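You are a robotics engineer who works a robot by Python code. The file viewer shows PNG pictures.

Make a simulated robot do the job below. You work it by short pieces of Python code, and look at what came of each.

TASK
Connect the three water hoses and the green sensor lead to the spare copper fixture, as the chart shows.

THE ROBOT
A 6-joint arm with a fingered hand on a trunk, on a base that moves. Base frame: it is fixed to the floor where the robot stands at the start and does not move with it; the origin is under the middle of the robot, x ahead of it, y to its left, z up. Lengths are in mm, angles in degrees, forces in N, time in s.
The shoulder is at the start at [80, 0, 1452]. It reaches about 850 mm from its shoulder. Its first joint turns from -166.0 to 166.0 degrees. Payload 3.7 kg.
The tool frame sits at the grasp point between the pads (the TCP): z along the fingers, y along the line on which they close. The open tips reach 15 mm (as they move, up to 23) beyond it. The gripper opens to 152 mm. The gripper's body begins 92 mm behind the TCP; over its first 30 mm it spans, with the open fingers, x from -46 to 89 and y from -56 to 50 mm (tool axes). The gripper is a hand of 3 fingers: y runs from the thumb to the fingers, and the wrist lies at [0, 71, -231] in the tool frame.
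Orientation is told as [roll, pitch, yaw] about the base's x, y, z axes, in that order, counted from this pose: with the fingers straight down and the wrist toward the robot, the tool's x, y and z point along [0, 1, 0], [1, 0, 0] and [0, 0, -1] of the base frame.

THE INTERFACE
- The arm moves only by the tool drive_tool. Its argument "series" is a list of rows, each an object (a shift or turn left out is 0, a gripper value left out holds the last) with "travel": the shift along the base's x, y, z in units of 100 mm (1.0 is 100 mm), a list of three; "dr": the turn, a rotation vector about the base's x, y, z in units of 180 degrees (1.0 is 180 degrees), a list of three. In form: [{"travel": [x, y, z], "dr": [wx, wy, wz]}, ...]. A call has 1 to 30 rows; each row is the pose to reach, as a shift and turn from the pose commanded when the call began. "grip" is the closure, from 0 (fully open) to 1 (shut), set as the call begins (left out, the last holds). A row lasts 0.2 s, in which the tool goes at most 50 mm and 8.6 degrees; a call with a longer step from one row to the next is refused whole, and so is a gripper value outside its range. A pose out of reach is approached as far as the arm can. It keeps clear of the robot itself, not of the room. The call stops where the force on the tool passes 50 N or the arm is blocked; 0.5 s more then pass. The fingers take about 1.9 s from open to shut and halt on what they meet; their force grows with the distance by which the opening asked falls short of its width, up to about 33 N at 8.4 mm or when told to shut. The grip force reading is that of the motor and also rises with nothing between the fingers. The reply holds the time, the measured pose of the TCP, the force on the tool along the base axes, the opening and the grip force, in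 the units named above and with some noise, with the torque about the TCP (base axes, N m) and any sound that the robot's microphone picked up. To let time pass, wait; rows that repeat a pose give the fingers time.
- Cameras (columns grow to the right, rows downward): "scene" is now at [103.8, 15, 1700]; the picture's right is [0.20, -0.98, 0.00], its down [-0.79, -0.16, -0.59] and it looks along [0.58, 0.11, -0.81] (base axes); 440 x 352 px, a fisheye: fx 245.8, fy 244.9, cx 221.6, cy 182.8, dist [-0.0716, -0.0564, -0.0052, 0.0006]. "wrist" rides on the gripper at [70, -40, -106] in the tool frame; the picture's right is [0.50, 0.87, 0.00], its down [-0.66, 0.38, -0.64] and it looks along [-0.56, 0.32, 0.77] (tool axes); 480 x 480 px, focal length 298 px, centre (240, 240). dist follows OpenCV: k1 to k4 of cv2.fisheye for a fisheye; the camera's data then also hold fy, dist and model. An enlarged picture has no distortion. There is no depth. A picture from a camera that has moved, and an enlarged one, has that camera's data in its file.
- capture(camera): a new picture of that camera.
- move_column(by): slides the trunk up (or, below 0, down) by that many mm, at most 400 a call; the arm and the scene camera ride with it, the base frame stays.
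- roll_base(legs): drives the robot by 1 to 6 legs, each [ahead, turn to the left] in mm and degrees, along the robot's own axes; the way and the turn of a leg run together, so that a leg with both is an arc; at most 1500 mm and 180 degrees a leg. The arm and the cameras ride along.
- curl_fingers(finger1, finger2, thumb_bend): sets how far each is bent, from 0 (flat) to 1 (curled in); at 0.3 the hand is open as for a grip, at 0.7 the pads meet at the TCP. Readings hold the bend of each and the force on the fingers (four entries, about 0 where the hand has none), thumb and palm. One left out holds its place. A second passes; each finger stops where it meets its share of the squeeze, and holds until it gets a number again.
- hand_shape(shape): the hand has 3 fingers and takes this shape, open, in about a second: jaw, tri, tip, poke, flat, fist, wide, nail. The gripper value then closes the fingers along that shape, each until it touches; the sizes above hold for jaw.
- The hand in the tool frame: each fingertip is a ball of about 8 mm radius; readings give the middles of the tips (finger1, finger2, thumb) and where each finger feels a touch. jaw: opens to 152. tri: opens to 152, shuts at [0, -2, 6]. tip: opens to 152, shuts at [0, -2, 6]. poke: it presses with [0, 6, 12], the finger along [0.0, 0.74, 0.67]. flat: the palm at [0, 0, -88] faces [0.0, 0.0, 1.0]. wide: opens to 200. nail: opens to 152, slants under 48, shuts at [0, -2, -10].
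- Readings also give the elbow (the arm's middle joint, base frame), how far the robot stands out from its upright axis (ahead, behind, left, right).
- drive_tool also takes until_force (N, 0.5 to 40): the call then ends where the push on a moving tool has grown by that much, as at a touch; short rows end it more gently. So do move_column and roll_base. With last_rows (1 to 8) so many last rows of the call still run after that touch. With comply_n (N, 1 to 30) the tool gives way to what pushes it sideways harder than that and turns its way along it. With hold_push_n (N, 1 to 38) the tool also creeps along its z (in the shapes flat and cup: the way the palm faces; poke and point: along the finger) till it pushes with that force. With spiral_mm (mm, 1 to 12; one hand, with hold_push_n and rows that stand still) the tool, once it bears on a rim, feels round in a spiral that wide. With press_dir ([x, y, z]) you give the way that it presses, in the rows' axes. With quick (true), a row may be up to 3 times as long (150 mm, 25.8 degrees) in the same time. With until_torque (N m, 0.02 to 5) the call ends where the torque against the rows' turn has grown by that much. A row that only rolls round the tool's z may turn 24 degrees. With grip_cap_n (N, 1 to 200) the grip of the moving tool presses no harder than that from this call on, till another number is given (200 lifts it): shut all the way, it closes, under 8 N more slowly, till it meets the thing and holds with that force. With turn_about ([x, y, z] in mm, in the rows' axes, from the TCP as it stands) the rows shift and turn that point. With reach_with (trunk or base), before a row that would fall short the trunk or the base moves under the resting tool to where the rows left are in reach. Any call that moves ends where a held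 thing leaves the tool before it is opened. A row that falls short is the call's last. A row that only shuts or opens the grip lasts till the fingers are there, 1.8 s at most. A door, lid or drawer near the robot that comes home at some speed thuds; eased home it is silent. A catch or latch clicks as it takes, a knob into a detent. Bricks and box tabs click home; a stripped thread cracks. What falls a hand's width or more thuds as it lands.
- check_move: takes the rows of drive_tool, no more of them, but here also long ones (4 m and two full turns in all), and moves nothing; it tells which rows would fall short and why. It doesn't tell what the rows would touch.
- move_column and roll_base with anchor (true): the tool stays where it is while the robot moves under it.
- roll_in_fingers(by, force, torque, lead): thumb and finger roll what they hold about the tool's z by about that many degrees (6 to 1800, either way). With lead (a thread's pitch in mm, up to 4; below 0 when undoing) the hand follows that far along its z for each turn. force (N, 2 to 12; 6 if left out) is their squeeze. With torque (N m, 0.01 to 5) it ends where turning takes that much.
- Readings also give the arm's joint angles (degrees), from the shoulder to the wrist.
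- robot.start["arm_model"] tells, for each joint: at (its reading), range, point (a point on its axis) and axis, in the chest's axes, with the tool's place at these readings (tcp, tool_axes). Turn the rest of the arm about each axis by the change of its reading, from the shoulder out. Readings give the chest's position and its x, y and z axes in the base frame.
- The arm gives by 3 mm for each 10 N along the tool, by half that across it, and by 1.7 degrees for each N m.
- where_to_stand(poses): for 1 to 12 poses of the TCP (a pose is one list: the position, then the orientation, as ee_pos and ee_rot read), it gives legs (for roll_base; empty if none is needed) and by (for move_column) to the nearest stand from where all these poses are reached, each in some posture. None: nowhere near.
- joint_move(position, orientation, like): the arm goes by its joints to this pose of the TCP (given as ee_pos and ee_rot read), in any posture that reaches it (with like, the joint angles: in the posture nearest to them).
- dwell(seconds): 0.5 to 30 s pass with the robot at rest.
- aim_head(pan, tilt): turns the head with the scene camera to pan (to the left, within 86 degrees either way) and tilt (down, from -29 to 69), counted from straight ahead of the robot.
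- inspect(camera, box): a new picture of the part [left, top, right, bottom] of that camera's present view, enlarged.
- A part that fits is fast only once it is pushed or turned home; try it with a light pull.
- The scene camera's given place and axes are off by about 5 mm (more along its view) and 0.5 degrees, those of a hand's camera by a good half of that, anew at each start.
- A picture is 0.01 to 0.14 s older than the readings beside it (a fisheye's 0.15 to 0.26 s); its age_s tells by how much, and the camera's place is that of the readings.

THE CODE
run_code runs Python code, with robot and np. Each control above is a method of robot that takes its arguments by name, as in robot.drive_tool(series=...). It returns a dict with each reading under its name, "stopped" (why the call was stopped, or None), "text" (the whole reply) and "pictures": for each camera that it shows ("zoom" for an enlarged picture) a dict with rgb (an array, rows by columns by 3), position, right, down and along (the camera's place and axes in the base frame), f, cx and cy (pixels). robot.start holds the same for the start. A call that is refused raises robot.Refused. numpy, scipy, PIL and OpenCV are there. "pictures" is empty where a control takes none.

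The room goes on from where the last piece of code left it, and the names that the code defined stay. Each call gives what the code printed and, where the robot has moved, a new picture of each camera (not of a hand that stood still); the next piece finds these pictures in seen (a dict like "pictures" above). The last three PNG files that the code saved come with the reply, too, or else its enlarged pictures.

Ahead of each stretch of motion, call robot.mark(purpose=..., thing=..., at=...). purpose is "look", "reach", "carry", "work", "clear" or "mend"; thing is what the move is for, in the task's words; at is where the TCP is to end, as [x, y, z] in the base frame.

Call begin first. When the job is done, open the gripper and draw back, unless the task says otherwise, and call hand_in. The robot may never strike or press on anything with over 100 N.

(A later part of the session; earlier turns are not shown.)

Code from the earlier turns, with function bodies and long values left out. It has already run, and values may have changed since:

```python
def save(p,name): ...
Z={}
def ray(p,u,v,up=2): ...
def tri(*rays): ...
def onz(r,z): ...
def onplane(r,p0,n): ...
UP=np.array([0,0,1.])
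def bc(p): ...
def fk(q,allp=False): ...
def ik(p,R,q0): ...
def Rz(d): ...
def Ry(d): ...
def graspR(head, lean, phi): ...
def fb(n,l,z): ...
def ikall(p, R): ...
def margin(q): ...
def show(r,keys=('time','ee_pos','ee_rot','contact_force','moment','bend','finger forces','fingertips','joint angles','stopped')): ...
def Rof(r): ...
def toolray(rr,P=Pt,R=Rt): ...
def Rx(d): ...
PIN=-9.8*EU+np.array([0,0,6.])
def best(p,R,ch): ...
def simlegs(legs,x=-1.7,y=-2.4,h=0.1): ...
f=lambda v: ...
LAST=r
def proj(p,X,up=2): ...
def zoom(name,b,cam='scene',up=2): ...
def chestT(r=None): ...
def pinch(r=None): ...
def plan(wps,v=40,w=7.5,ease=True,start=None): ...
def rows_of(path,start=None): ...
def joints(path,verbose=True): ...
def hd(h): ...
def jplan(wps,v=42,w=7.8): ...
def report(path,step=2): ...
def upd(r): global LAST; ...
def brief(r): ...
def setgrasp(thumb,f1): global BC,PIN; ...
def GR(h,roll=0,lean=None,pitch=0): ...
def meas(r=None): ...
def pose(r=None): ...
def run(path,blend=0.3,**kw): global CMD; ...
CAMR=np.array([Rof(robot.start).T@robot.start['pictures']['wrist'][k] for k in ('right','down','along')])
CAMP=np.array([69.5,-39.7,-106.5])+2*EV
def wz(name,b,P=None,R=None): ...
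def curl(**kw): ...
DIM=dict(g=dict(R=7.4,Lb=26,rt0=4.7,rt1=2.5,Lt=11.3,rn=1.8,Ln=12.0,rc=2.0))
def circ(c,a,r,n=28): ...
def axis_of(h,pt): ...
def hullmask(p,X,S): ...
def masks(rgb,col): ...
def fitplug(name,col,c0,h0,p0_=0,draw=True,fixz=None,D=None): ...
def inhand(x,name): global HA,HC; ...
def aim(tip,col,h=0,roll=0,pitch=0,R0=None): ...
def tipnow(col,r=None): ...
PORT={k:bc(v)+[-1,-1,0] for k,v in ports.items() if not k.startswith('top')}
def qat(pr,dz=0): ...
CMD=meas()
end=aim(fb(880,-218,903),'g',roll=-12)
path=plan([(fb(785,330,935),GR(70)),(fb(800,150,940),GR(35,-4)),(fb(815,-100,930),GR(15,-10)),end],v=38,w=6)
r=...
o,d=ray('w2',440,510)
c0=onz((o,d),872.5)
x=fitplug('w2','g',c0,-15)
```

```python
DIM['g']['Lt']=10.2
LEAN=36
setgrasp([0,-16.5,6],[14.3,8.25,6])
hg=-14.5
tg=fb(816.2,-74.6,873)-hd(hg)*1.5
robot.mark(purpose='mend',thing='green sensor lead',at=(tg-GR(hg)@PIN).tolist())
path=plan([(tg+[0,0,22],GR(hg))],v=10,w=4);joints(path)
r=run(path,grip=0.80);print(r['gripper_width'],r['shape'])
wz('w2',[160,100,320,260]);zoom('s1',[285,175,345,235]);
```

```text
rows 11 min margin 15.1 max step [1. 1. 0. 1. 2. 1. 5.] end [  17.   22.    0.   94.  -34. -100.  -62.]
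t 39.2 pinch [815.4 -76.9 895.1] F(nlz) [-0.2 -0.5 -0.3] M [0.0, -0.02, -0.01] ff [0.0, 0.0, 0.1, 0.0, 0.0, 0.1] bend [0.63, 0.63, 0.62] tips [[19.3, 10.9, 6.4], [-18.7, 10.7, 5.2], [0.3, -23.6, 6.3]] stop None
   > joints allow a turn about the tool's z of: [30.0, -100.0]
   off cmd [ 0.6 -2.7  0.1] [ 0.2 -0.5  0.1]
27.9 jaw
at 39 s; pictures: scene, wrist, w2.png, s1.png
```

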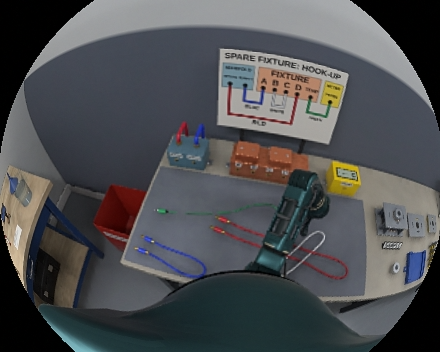

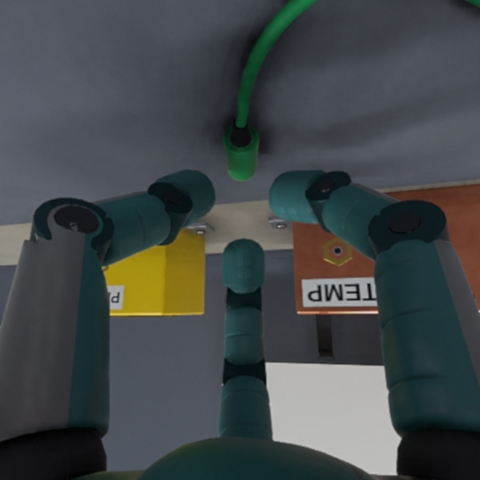

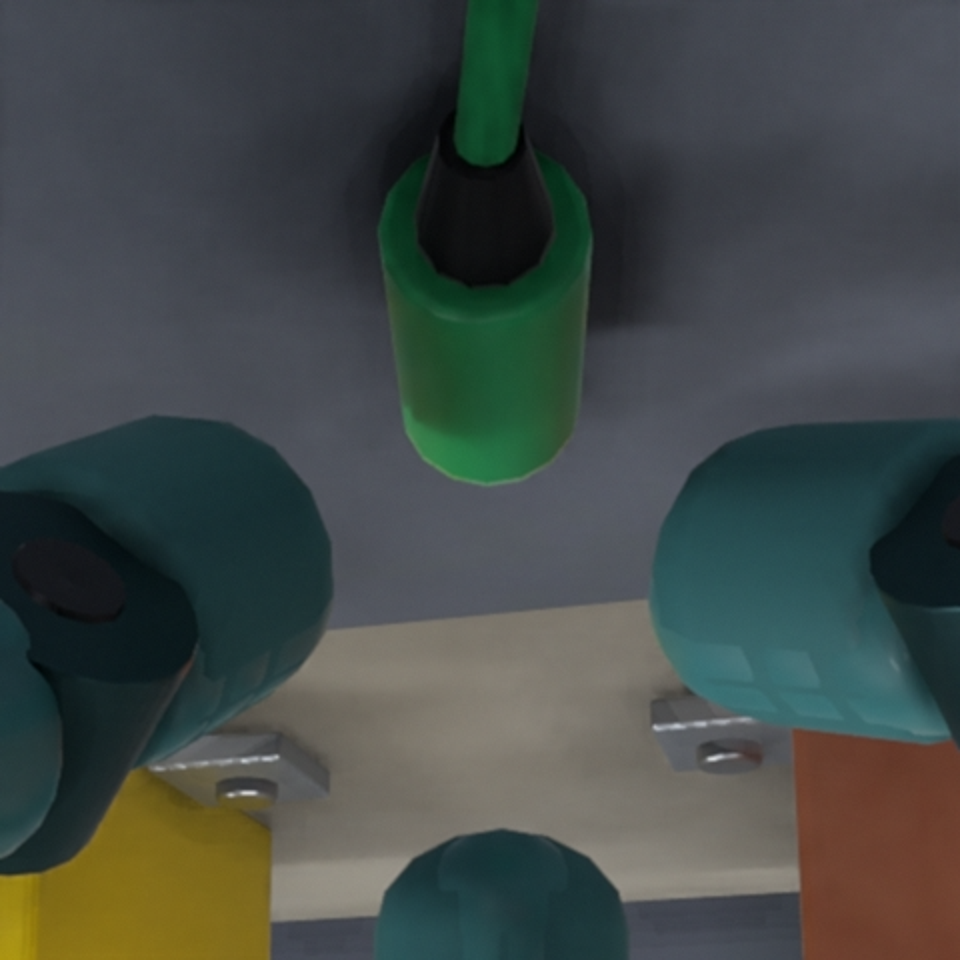

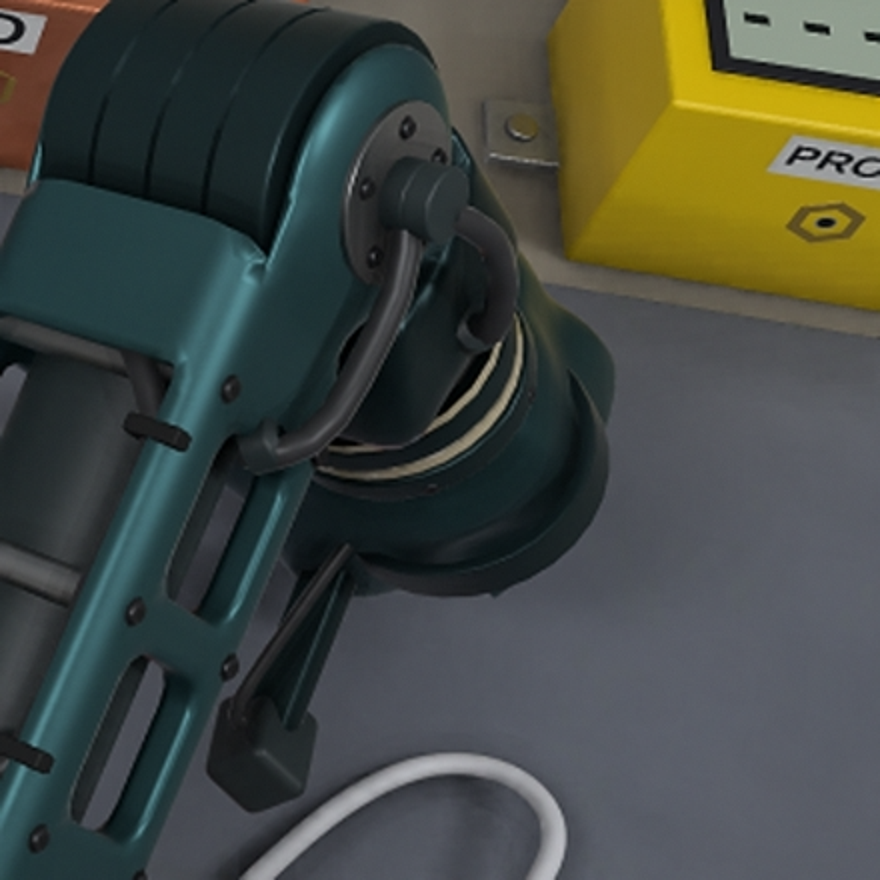

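```python
x=fitplug('w2','g',fb(816,-75,870),-14)
hg=x[3]
tg=x[:3]-hd(hg)*1.0;tg[2]=873
r=run(plan([(tg+[0,0,6],GR(hg)),(tg+[0,0,-3],GR(hg))],v=4,w=3,ease=False),until_force=2)
wz('w3',[170,120,330,280])
def hold(n=2,**kw): return run([CMD]*n,**kw)
r=hold(3,grip=0.93);print(r['gripper_width'],r['grasp_force'])
wz('w4',[170,120,330,280]);
```

```text
fit centre [817.8 -76.6 871. ] head -14.5 pitch 0.6 loss 5370
t 41.2 pinch [818.4 -77.1 875.3] F(nlz) [-0.4  0.3  0.3] M [-0.01, 0.02, -0.03] ff [0.1, 0.1, 0.0, 0.0, 0.3, 0.1] bend [0.62, 0.62, 0.62] tips [[19.9, 12.0, 5.1], [-20.5, 11.3, 5.7], [-0.6, -23.4, 6.5]] stop stopped in row 7: the force on the tool changed by as much as was asked; the commanded pose now lies on the row's line, as far along as the tool got
   > joints allow a turn about the tool's z of: [50.0, -100.0]
   > stopped in row 7: the force on the tool changed by as much as was asked; the commanded pose now lies on the row's line, as far along as the tool got
   off cmd [ 1.6 -0.8  5.3] [ 0.2 -0.4  0.1]
t 42.9 pinch [818.2 -76.9 876.7] F(nlz) [0.  0.1 0.9] M [0.01, -0.01, -0.03] ff [9.1, 0.0, 0.0, 0.1, 10.8, 0.1] bend [0.69, 0.74, 0.67] tips [[10.9, 5.7, 5.6], [-1.7, 1.3, -0.7], [-0.5, -11.2, 5.5]] stop None
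   > touch: [[10.0, 1.6, 10.0], -, [1.7, -7.9, 5.9]]
   > joints allow a turn about the tool's z of: [50.0, -100.0]
   off cmd [-0.3  0.3  1.4] [-0.  -0.1  0.2]
12.5 9.5
at 43 s; pictures: scene, wrist, w2.png, w3.png, w4.png
```

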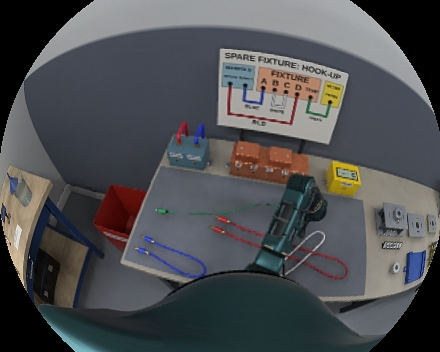

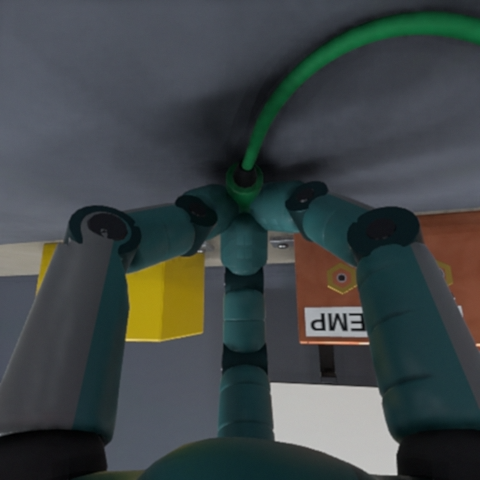

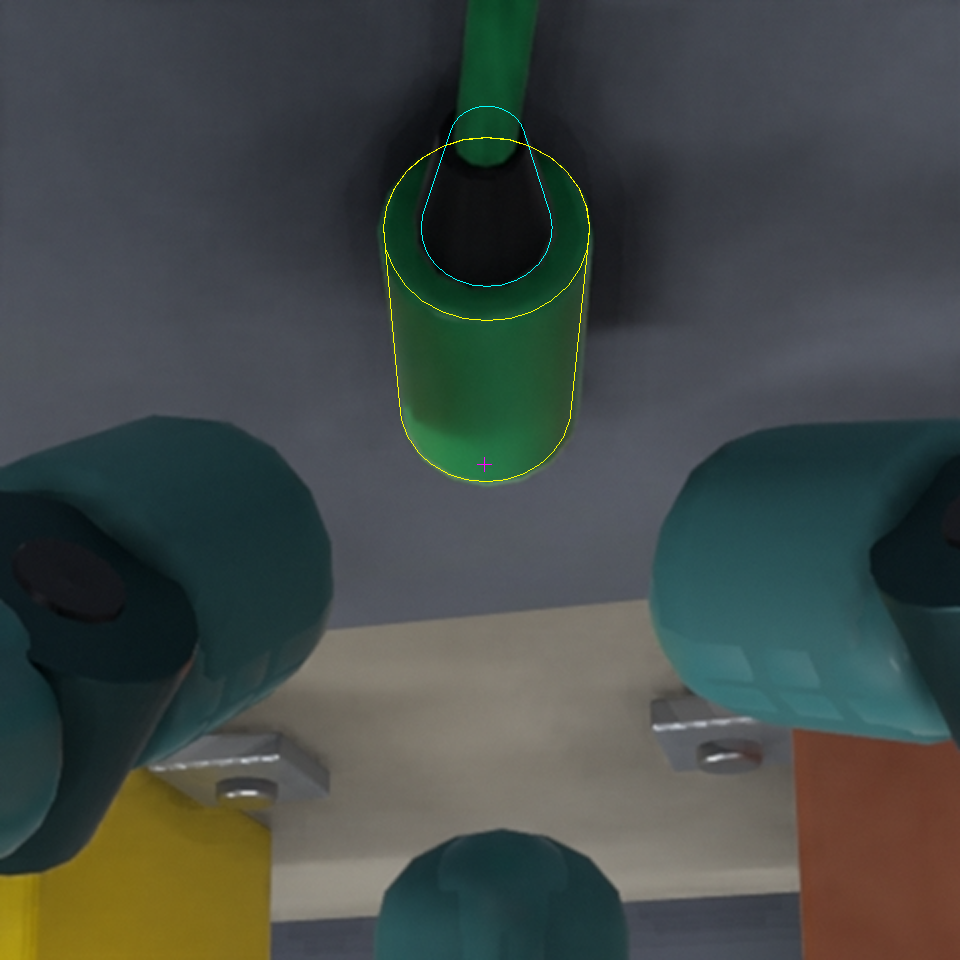

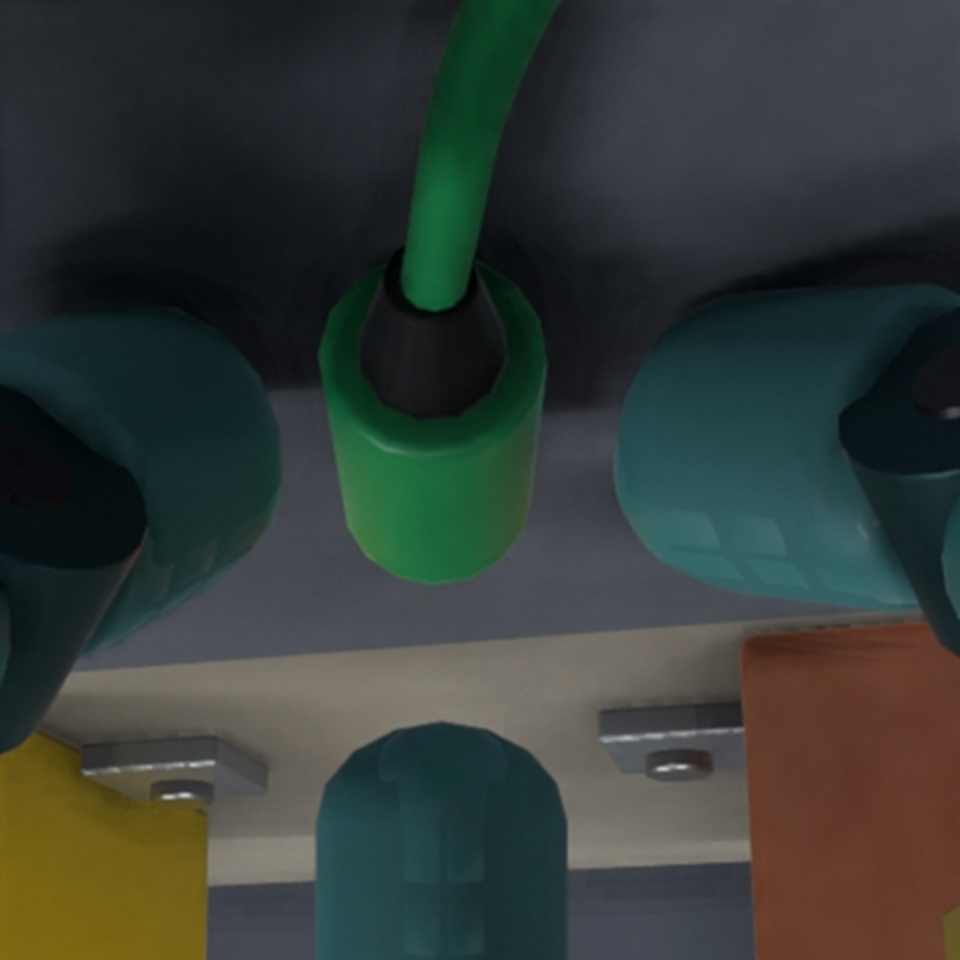

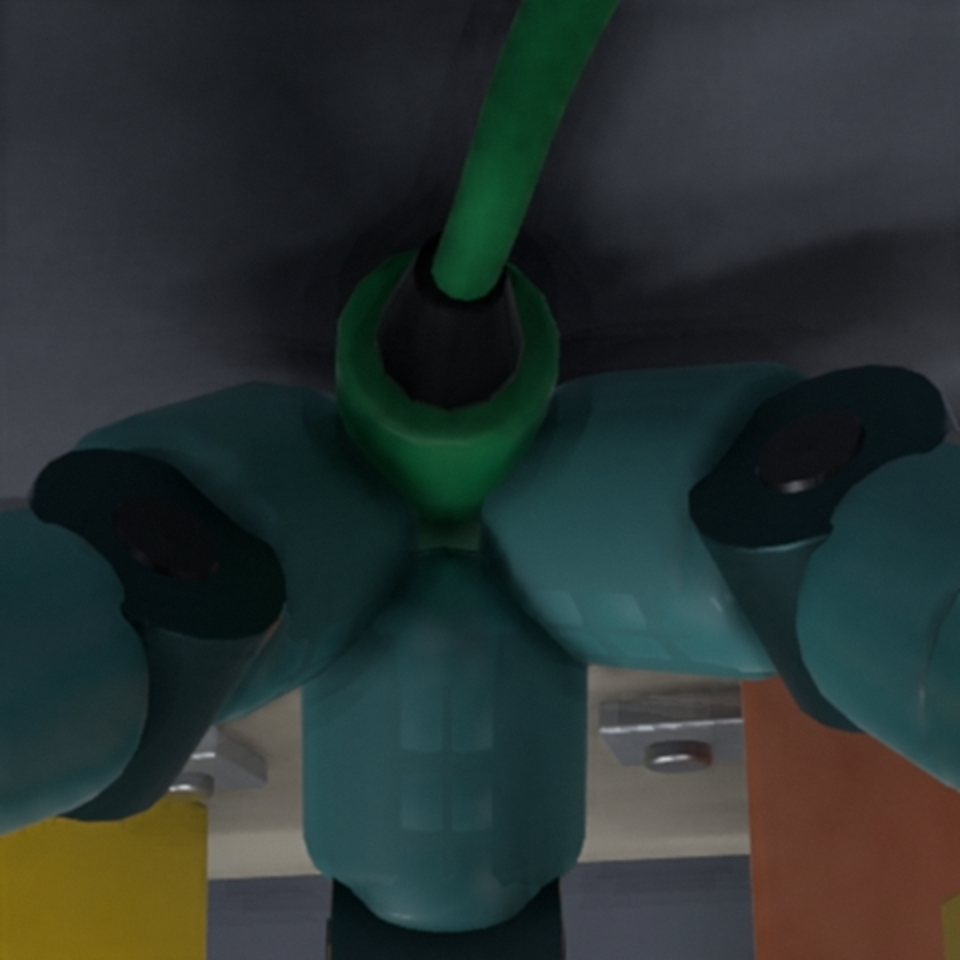

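```python
CMD=meas()
Z['w4']['position']=CMD[0]+CMD[1]@CAMP;Z['w4']['tool']=CMD
x3=fitplug('w3','g',fb(817,-76,871),-14)
x=fitplug('w4','g',fb(817,-76,871),-14)
P,R=CMD;a=axis_of(x[3],x[4]);lf=np.cross(UP,a)
def rel(t): d=P+R@np.array(t)-x[:3];return np.array([d@a,d@lf,d[2]])
print([rel(t) for t in LAST['fingertips']],[rel(t) for t in LAST['touch'] if t is not None and len(t)==3])
```

```text
fit centre [815.8 -77.  872.2] head -14.2 pitch -0.0 loss 5714
fit centre [816.1 -77.5 873. ] head -20.0 pitch 1.6 loss 7720
[array([ 2. , 11.7,  5. ]), array([ 6.5,  2. , 15.2]), array([ 5.1, -8.4,  5.8])] [array([3.8, 7.9, 0.7]), array([ 4.7, -4.4,  5.4])]
at 43 s; pictures: w3.png, w4.png
```

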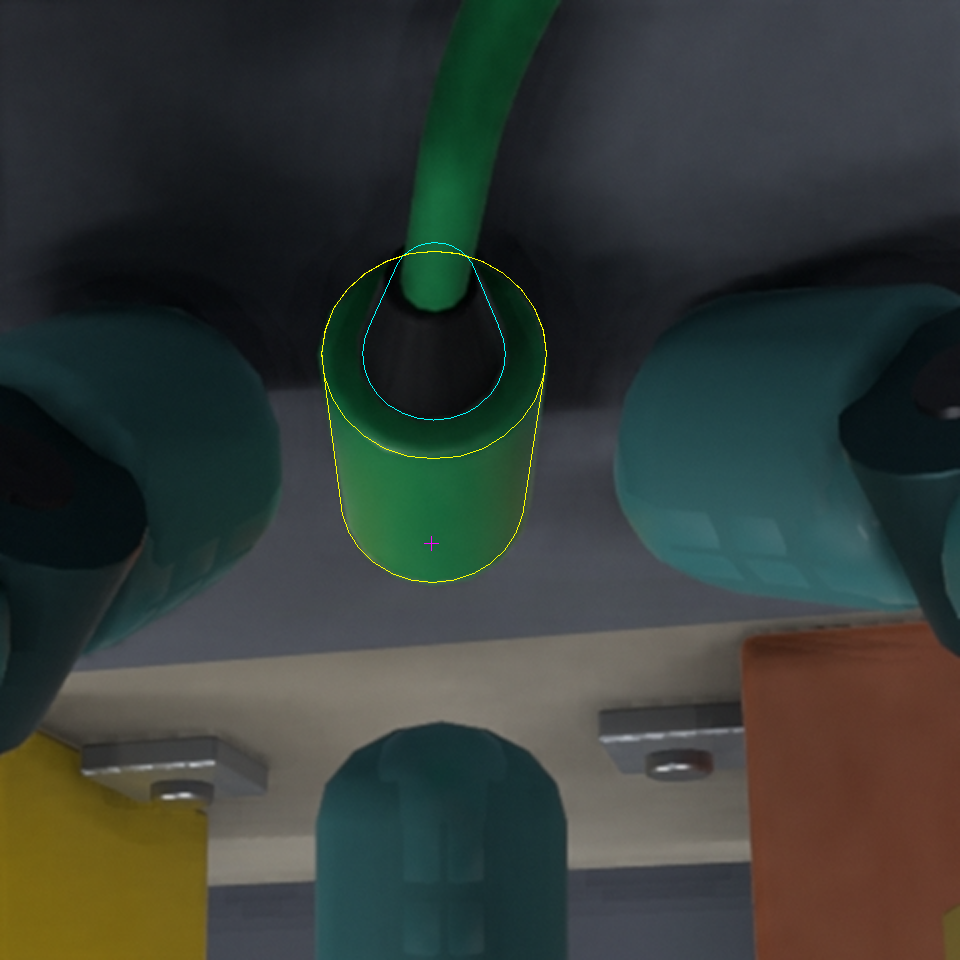

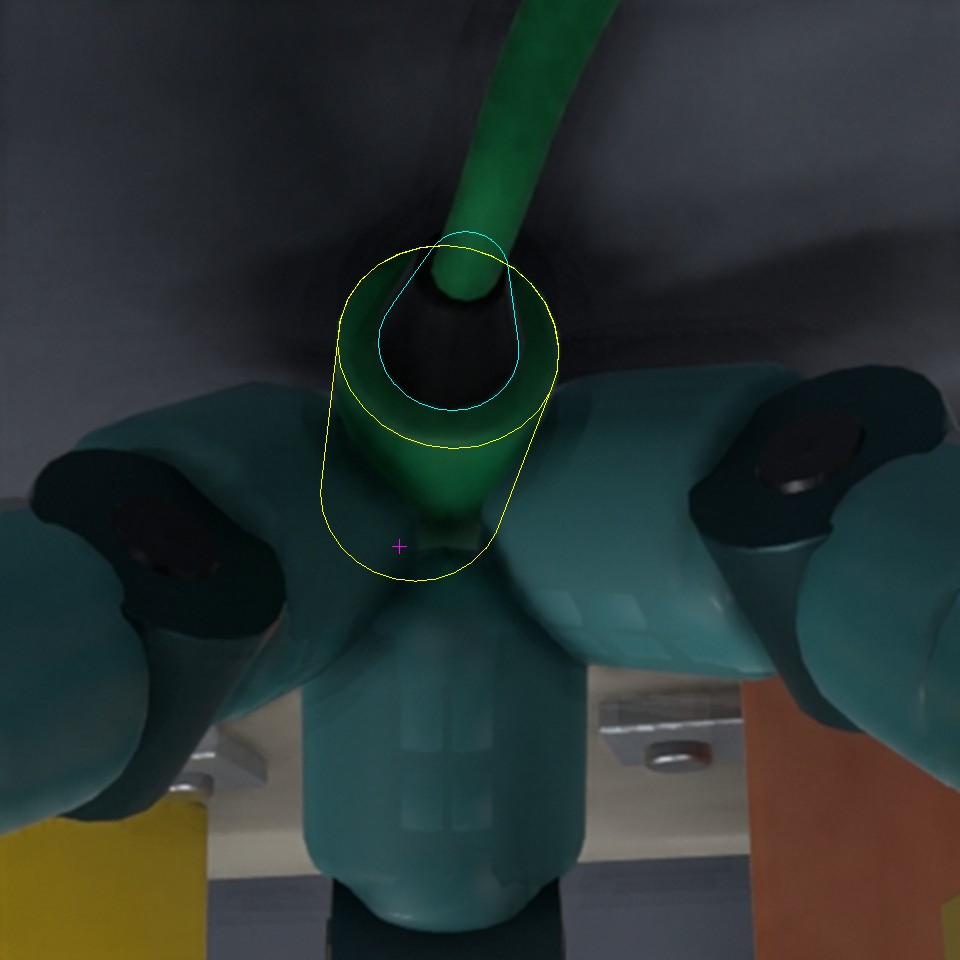

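```python
r=hold(2,grip=0.86)
setgrasp([0,-12,5.8],[10.4,6,5.8])
hg=-16
tg=fb(816,-77.3,873)-hd(hg)*2.5
print(bc(pinch()))
r=run(plan([(tg+[0,0,2.5],GR(hg)),(tg+[0,0,-4],GR(hg))],v=3,w=3,ease=False),until_force=5)
wz('w3',[170,120,330,280]);
```

```text
t 44.1 pinch [816.9 -77.2 875.3] F(nlz) [-0.1 -0.2  1.5] M [-0.03, 0.03, 0.0] ff [0.0, 0.0, 0.0, 0.0, 0.1, 0.0] bend [0.64, 0.65, 0.64] tips [[16.5, 10.4, 6.0], [-16.0, 8.9, 6.3], [0.4, -19.3, 6.7]] stop None
   > joints allow a turn about the tool's z of: [50.0, -100.0]
   off cmd [-1.3 -0.3 -1.4] [-0.   0.3 -0.2]
[819.4 -77.4 877.8]
t 45.8 pinch [814.1 -77.  874.4] F(nlz) [-0.   1.   1.1] M [-0.06, -0.01, 0.02] ff [0.0, 0.1, 0.0, 0.0, 1.4, 0.0] bend [0.64, 0.65, 0.64] tips [[16.5, 10.4, 6.0], [-16.0, 8.9, 6.3], [0.8, -17.8, 6.5]] stop stopped in row 5: the force on the tool changed by as much as was asked; the commanded pose now lies on the row's line, as far along as the tool got
   > touch: [-, -, [5.0, -20.2, 15.3]]
   > joints allow a turn about the tool's z of: [50.0, -100.0]
   > stopped in row 5: the force on the tool changed by as much as was asked; the commanded pose now lies on the row's line, as far along as the tool got
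   off cmd [ 0.4 -0.4  5.4] [-0.1 -0.4 -0.1]
at 46 s; pictures: scene, wrist, w3.png
```

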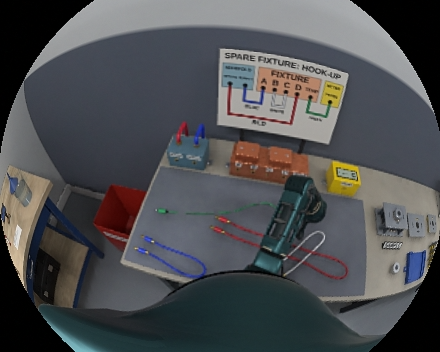

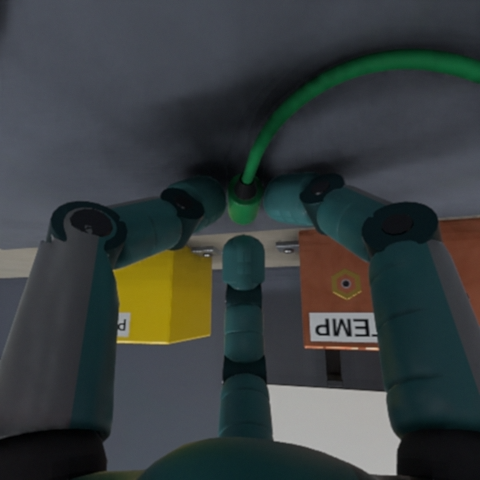

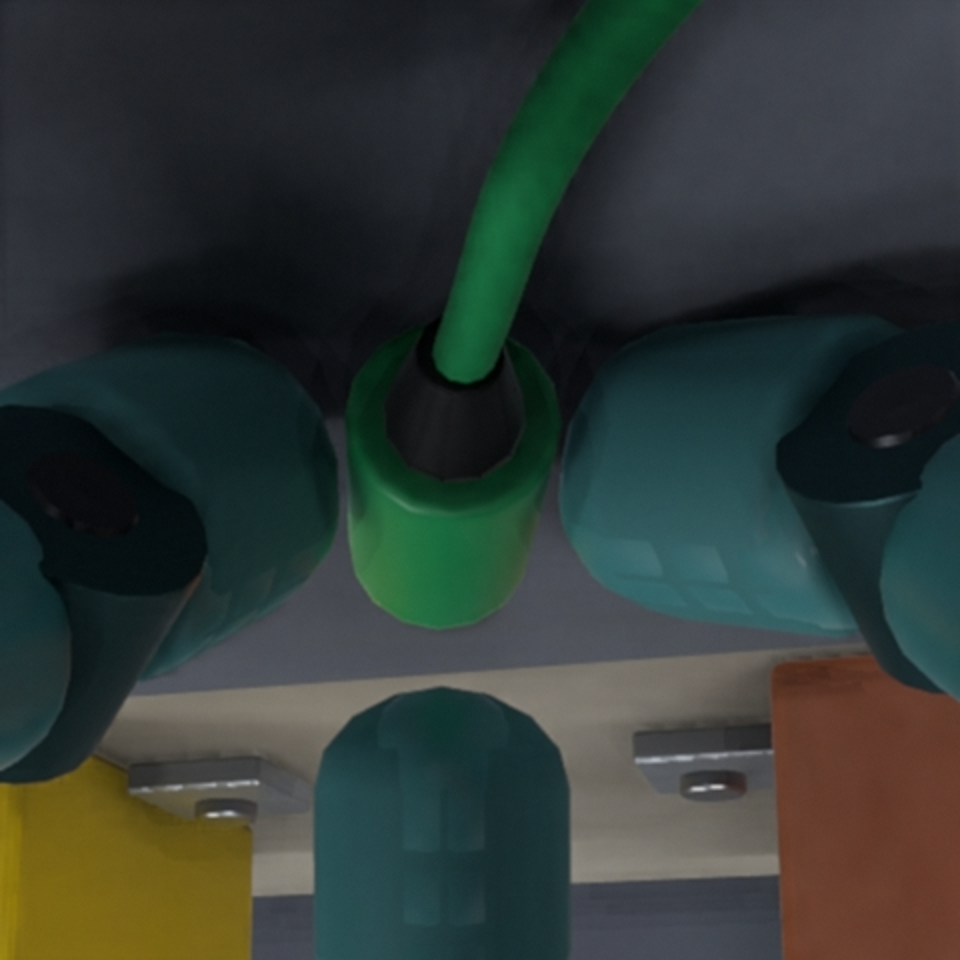

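```python
def sink(dz,n=3,**kw):
    P,R=CMD
    return run([(P+[0,0,-dz*min(1,(i+1)/(n-1))],R) for i in range(n)],**kw)
r=sink(2.4,4,grip=0.93)
wz('w4',[170,120,330,280])
x=fitplug('w4','g',fb(817,-76,872),-16)
def relprint(x):
    P,R=CMD;a=axis_of(x[3],x[4]);lf=np.cross(UP,a)
    def rel(t): d=P+R@np.array(t)-x[:3];return np.array([d@a,d@lf,d[2]])
    print('tips rel plug',[rel(t) for t in LAST['fingertips']])
relprint(x)
```

```text
t 47.5 pinch [814.9 -78.2 873.9] F(nlz) [ 1.6 -1.2  5.1] M [-0.01, 0.02, 0.03] ff [22.4, 17.2, 0.0, 0.0, 22.9, 0.0] bend [0.69, 0.71, 0.66] tips [[11.3, 7.4, 4.3], [-6.5, 4.8, 2.0], [-0.6, -12.1, 2.6]] stop None
   > touch: [[10.2, 2.2, 6.7], [-4.4, 4.8, 12.4], [3.0, -8.8, 5.3]]
   > joints allow a turn about the tool's z of: [50.0, -100.0]
   off cmd [ 0.8 -1.2  1.9] [-0.2  0.2  0.1]
fit centre [813.2 -77.1 871.6] head -19.1 pitch 5.7 loss 6845
tips rel plug [array([-0.3, 12. ,  2.1]), array([11.3,  1.5, 12.4]), array([  0.6, -10.7,   3.9])]
at 47 s; pictures: scene, wrist, w4.png
```

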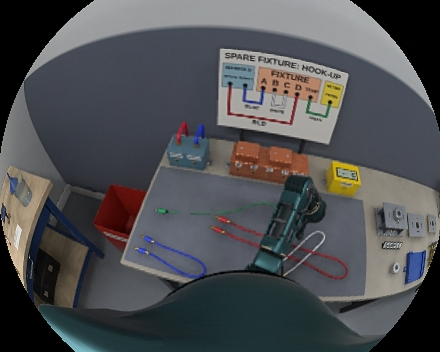

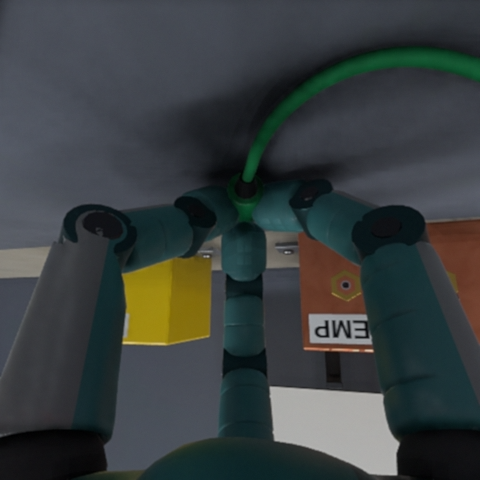

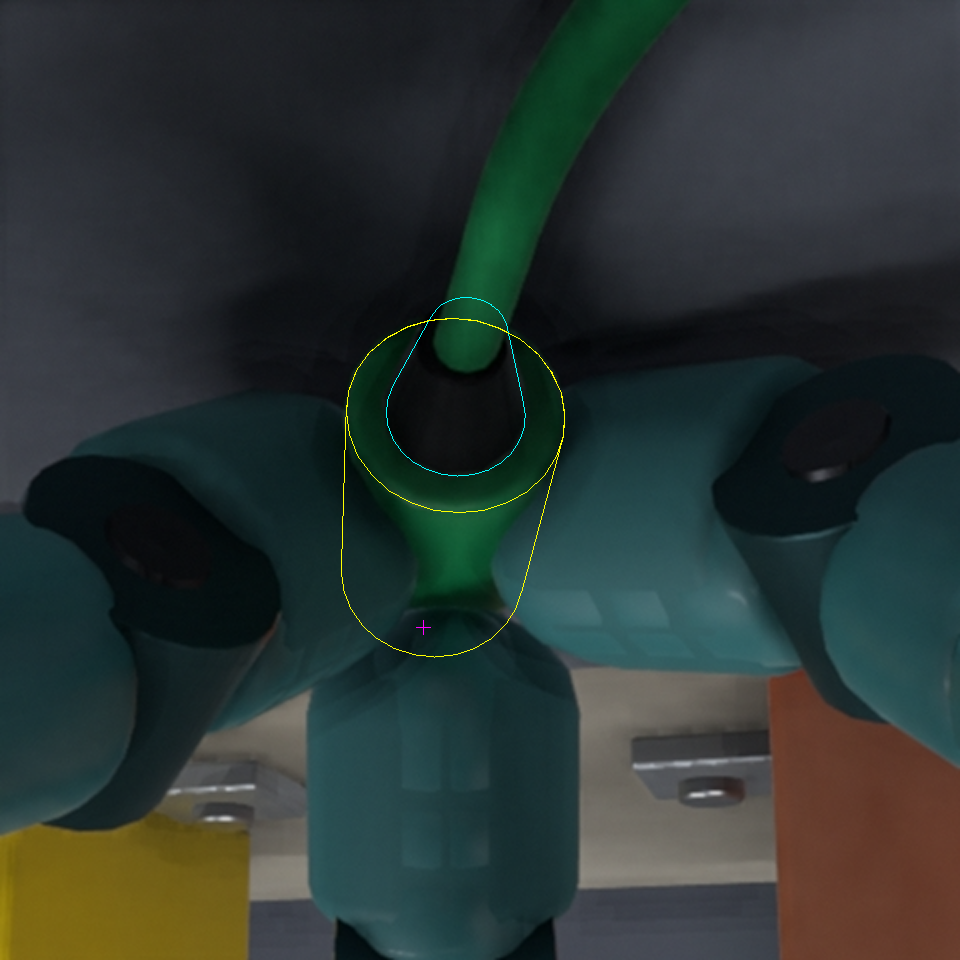

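```python
r=curl(finger2=1.0)
wz('w4',[170,120,330,280]);
```

```text
t 48.4 pinch [814.7 -78.2 874. ] F(nlz) [ 1.2 -0.9  4.5] M [-0.02, 0.0, -0.03] ff [22.3, 11.2, 0.0, 0.1, 22.5, 0.0] bend [0.68, 0.71, 0.66] tips [[11.9, 7.1, 4.4], [-6.5, 4.8, 2.0], [-0.6, -12.1, 2.6]] stop None
   > touch: [[11.2, 1.4, 6.9], [-4.2, 3.3, 12.1], [3.0, -8.9, 6.1]]
at 48 s; pictures: scene, wrist, w4.png
```

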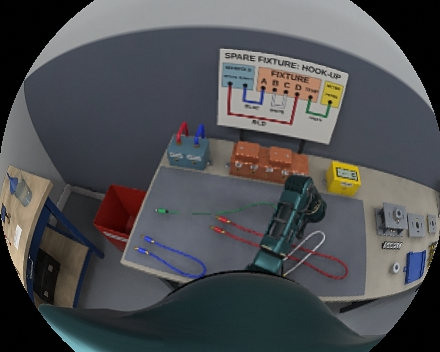

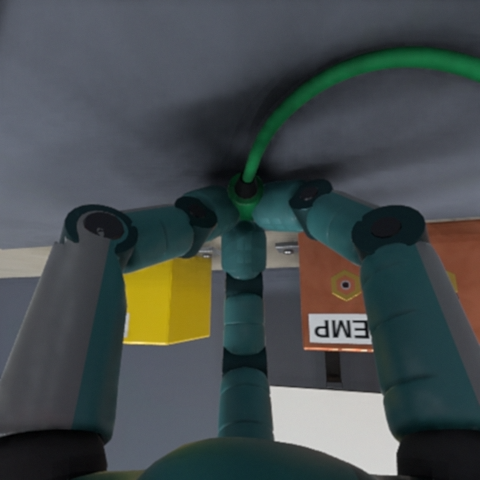

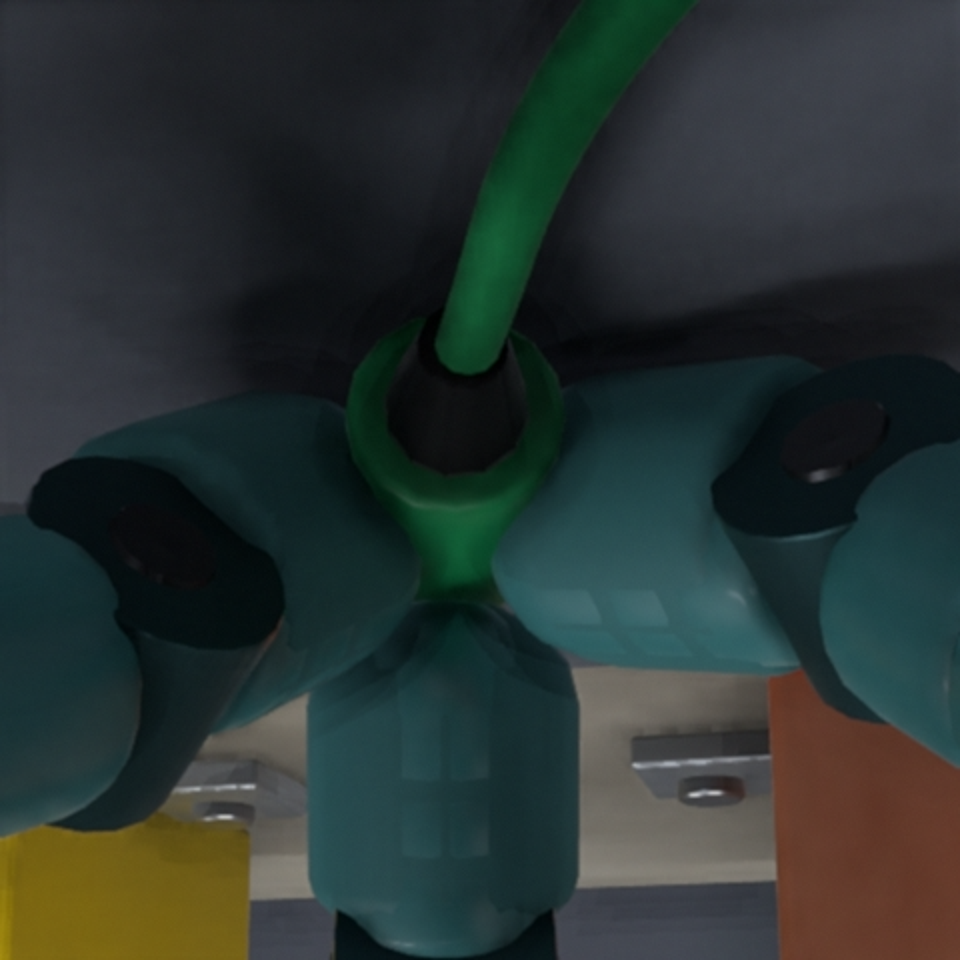

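```python
CMD=meas()
robot.mark(purpose='carry',thing='green sensor lead',at=(fb(890,-215,902)).tolist())
r=run(plan([(pinch()+[0,0,16],CMD[1])],v=7))
wz('w4',[170,120,330,280]);
```

```text
t 49.7 pinch [813.5 -77.5 888.5] F(nlz) [-0.4 -0.3  0.3] M [0.0, 0.0, 0.0] ff [21.9, 11.3, 0.0, 0.0, 20.2, 0.0] bend [0.68, 0.71, 0.67] tips [[12.6, 7.1, 5.0], [-6.2, 3.8, 2.4], [-0.1, -10.5, 3.0]] stop None
   > touch: [[11.6, 1.8, 10.8], [-3.8, 1.6, 11.4], [3.7, -8.4, 8.7]]
   > joints allow a turn about the tool's z of: [30.0, -100.0]
   off cmd [-1.1  0.6 -1.5] [ 0.1  0.3 -0. ]
at 50 s; pictures: scene, wrist, w4.png
```

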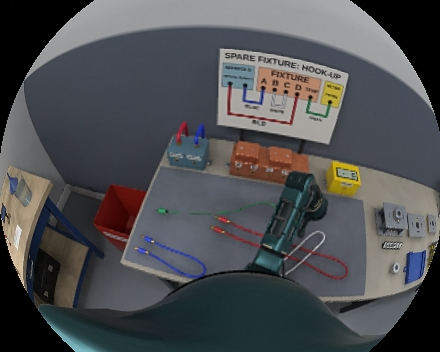

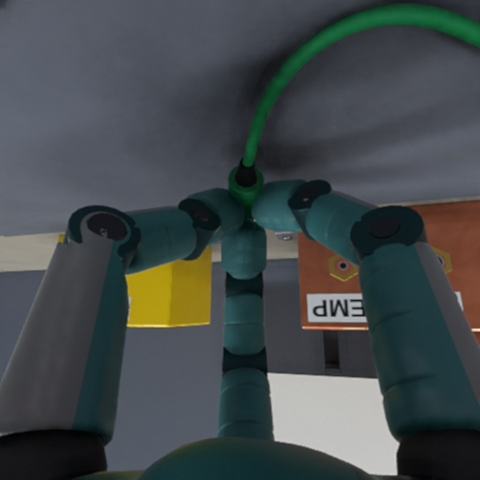

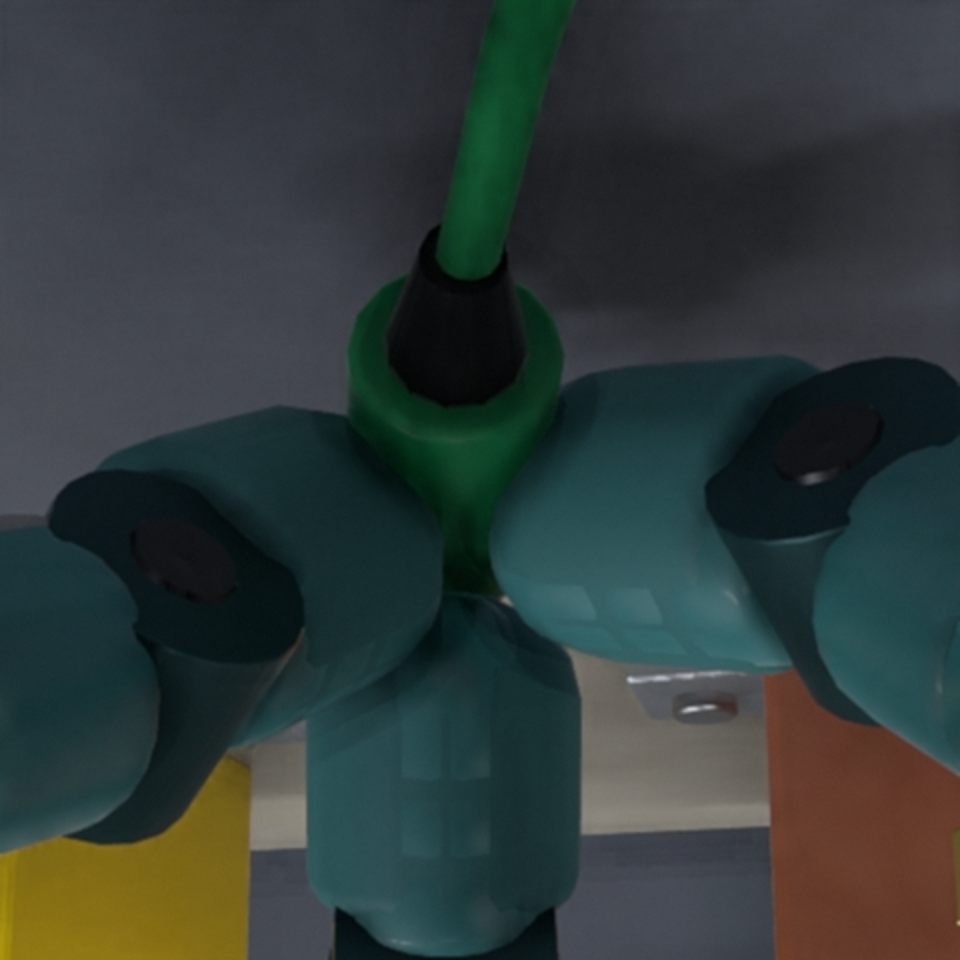

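```python
robot.mark(purpose='mend',thing='green sensor lead',at=(CMD[0]+[0,0,-12]).tolist())
p=pinch();p[2]=879
r=run(plan([(p,CMD[1])],v=6))
r=hold(2,grip=0.85)
wz('w3',[170,120,330,280])
x=fitplug('w3','g',fb(814,-77,872),-17)
```

```text
t 50.9 pinch [813.1 -76.5 878. ] F(nlz) [-0.2 -1.5  3.2] M [-0.01, 0.0, 0.02] ff [21.1, 10.5, 0.0, 0.0, 24.1, 0.0] bend [0.68, 0.72, 0.67] tips [[12.6, 7.1, 5.0], [-5.5, 3.4, 1.8], [-0.1, -10.5, 3.0]] stop None
   > touch: [[11.9, 1.2, 11.9], [-3.6, -0.3, 10.3], [3.7, -9.4, 9.8]]
   > joints allow a turn about the tool's z of: [40.0, -100.0]
   off cmd [-1.2  1.4 -1. ] [-0.   0.1 -0. ]
t 52.0 pinch [813.3 -77.6 877.6] F(nlz) [ 0.4 -0.6  1.3] M [-0.03, 0.02, 0.0] ff [0.0, 0.0, 0.0, 0.0, 0.8, 0.0] bend [0.66, 0.7, 0.65] tips [[15.6, 8.9, 5.2], [-8.6, 5.8, 2.8], [-0.4, -12.7, 3.4]] stop None
   > touch: [-, -, [4.5, -10.2, 6.7]]
   > joints allow a turn about the tool's z of: [40.0, -100.0]
   off cmd [-0.6 -0.1 -1.1] [-0.   0.2  0. ]
fit centre [812.9 -78.4 872.5] head -19.4 pitch -0.1 loss 6193
at 52 s; pictures: scene, wrist, w3.png
```

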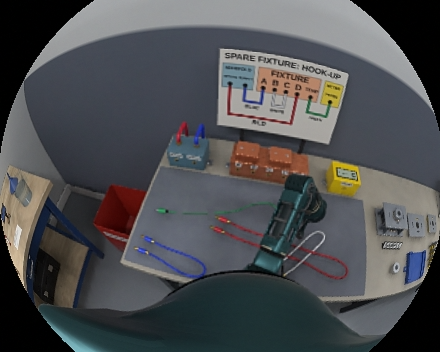

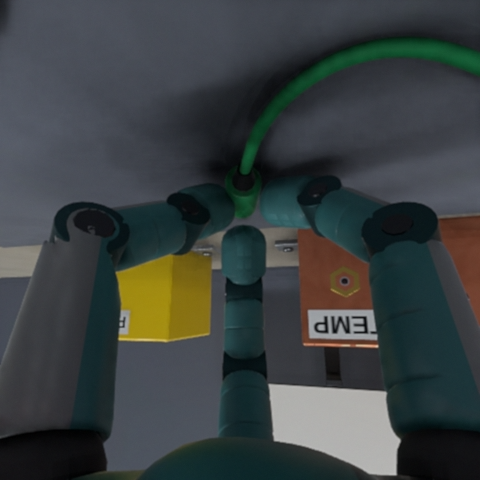

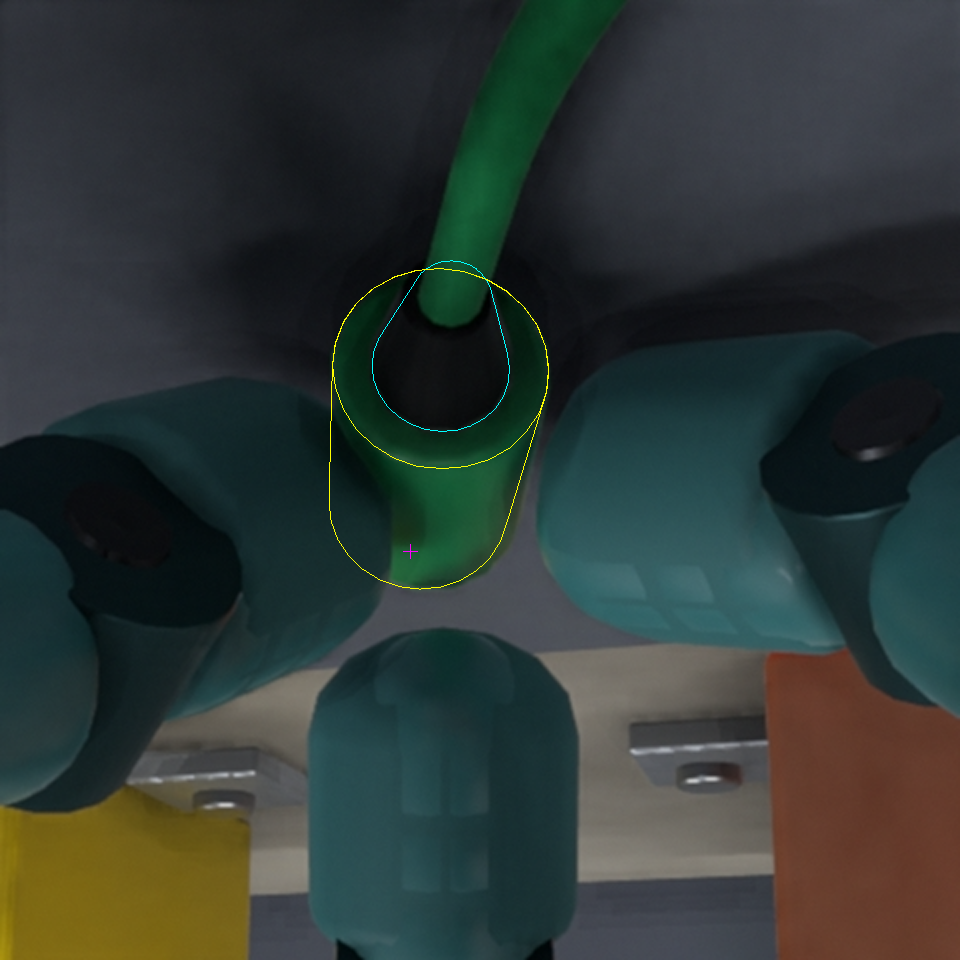

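```python
LEAN=42
hg=-18
tg=fb(813.5,-78.3,873)-hd(hg)*2.5
r=run(plan([(tg+[0,0,9],GR(hg))],v=3,w=2.5,ease=False),grip=0.80)
wz('w3',[170,120,330,280])
x=fitplug('w3','g',fb(814,-77,872),-17)
```

```text
t 53.2 pinch [810.4 -75.9 882. ] F(nlz) [0.5 0.8 0.7] M [0.0, -0.01, -0.02] ff [0.0, 0.0, 0.0, 0.0, 0.1, 0.0] bend [0.62, 0.62, 0.62] tips [[19.9, 11.4, 6.1], [-20.5, 11.2, 5.5], [-0.6, -22.0, 6.2]] stop None
   > joints allow a turn about the tool's z of: [230.0, -100.0]
   off cmd [-0.7  1.6 -0. ] [ 0.3  0.3 -0. ]
fit centre [814.2 -77.5 871.5] head -18.0 pitch 0.0 loss 6616
at 53 s; pictures: scene, wrist, w3.png
```

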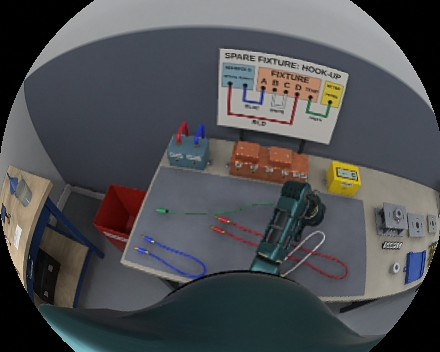

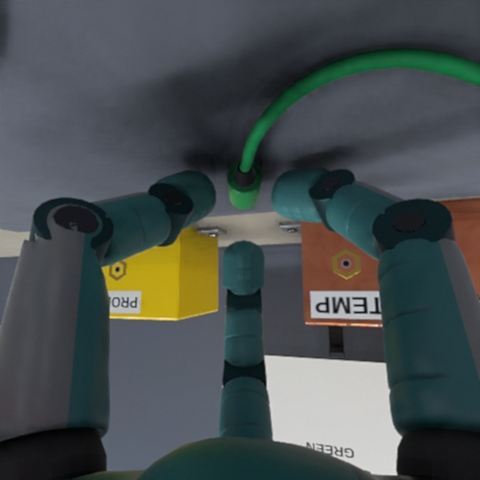

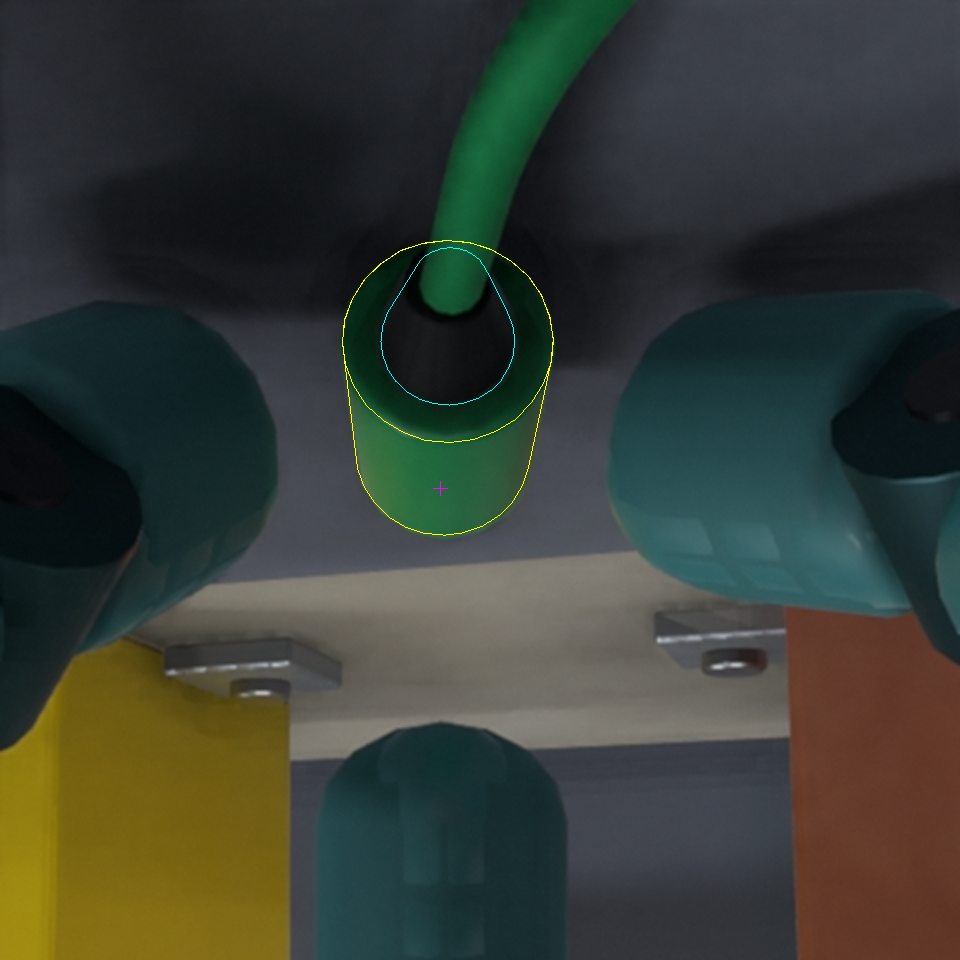

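```python
OBS=[]
def portshot(k,half=40):
    P,R=CMD;cam=dict(position=P+R@CAMP,right=R@CAMR[0],down=R@CAMR[1],along=R@CAMR[2],f=297.9,cx=240,cy=240)
    uv,z=proj(cam,fb(*PORT[k]),up=1);u,v=uv[0]
    u=min(max(u,half),480-half);v=min(max(v,half),480-half)
    nm='p%s%d'%(k,len(Z));p=wz(nm,[u-half,v-half,u+half,v+half])
    print(nm,'predicted',proj(p,fb(*PORT[k]))[0],'depth',z);return nm
portshot('TEMP');portshot('PROBE')
hg=x[3];tg=x[:3]-hd(hg)*2.0;tg[2]=873
r=run(plan([(tg+[0,0,5],GR(hg)),(tg+[0,0,-3],GR(hg))],v=3,w=3,ease=False),until_force=3,grip=0.86)
r=sink(2.0,4,grip=0.93)
wz('w4',[170,120,330,280])
x=fitplug('w4','g',x[:3],x[3]);relprint(x)
```

```text
pTEMP22 predicted [[476.4 497.2]] depth [209.2]
pPROBE23 predicted [[476.9 506.7]] depth [267.3]
t 54.6 pinch [813.  -76.1 875.8] F(nlz) [ 0.  -0.4  0.7] M [-0.01, -0.03, -0.02] ff [0.0, 0.1, 0.0, 0.0, 1.0, 0.0] bend [0.63, 0.65, 0.65] tips [[18.9, 11.6, 6.7], [-16.5, 8.5, 6.1], [0.1, -20.1, 7.0]] stop stopped in row 4: the force on the tool changed by as much as was asked; the commanded pose now lies on the row's line, as far along as the tool got
   > touch: [-, -, [4.2, -22.7, 15.0]]
   > joints allow a turn about the tool's z of: [230.0, -100.0]
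   > stopped in row 4: the force on the tool changed by as much as was asked; the commanded pose now lies on the row's line, as far along as the tool got
   off cmd [0.7 0.7 5.8] [ 0.5 -0.   0.3]
t 56.3 pinch [813.5 -77.4 877.5] F(nlz) [-0.   0.3  3.7] M [-0.03, 0.0, 0.01] ff [14.4, 0.1, 0.0, 0.0, 17.1, 0.0] bend [0.69, 0.75, 0.67] tips [[11.5, 6.4, 5.4], [-1.9, 0.4, -0.5], [-0.6, -11.3, 3.6]] stop None
   > touch: [[8.7, -0.1, 9.9], -, [2.6, -8.5, 7.4]]
   > joints allow a turn about the tool's z of: [230.0, -100.0]
   off cmd [ 0.5 -1.3  3.7] [-0.2 -0.3 -0.2]
fit centre [813.  -77.8 870.1] head -24.6 pitch -0.3 loss 7200
tips rel plug [array([-2.7, 12.4,  4.7]), array([ 1.1,  0.8, 14.7]), array([-0.1, -8.8,  6.9])]
at 56 s; pictures: scene, wrist, pTEMP22.png, pPROBE23.png, w4.png
```

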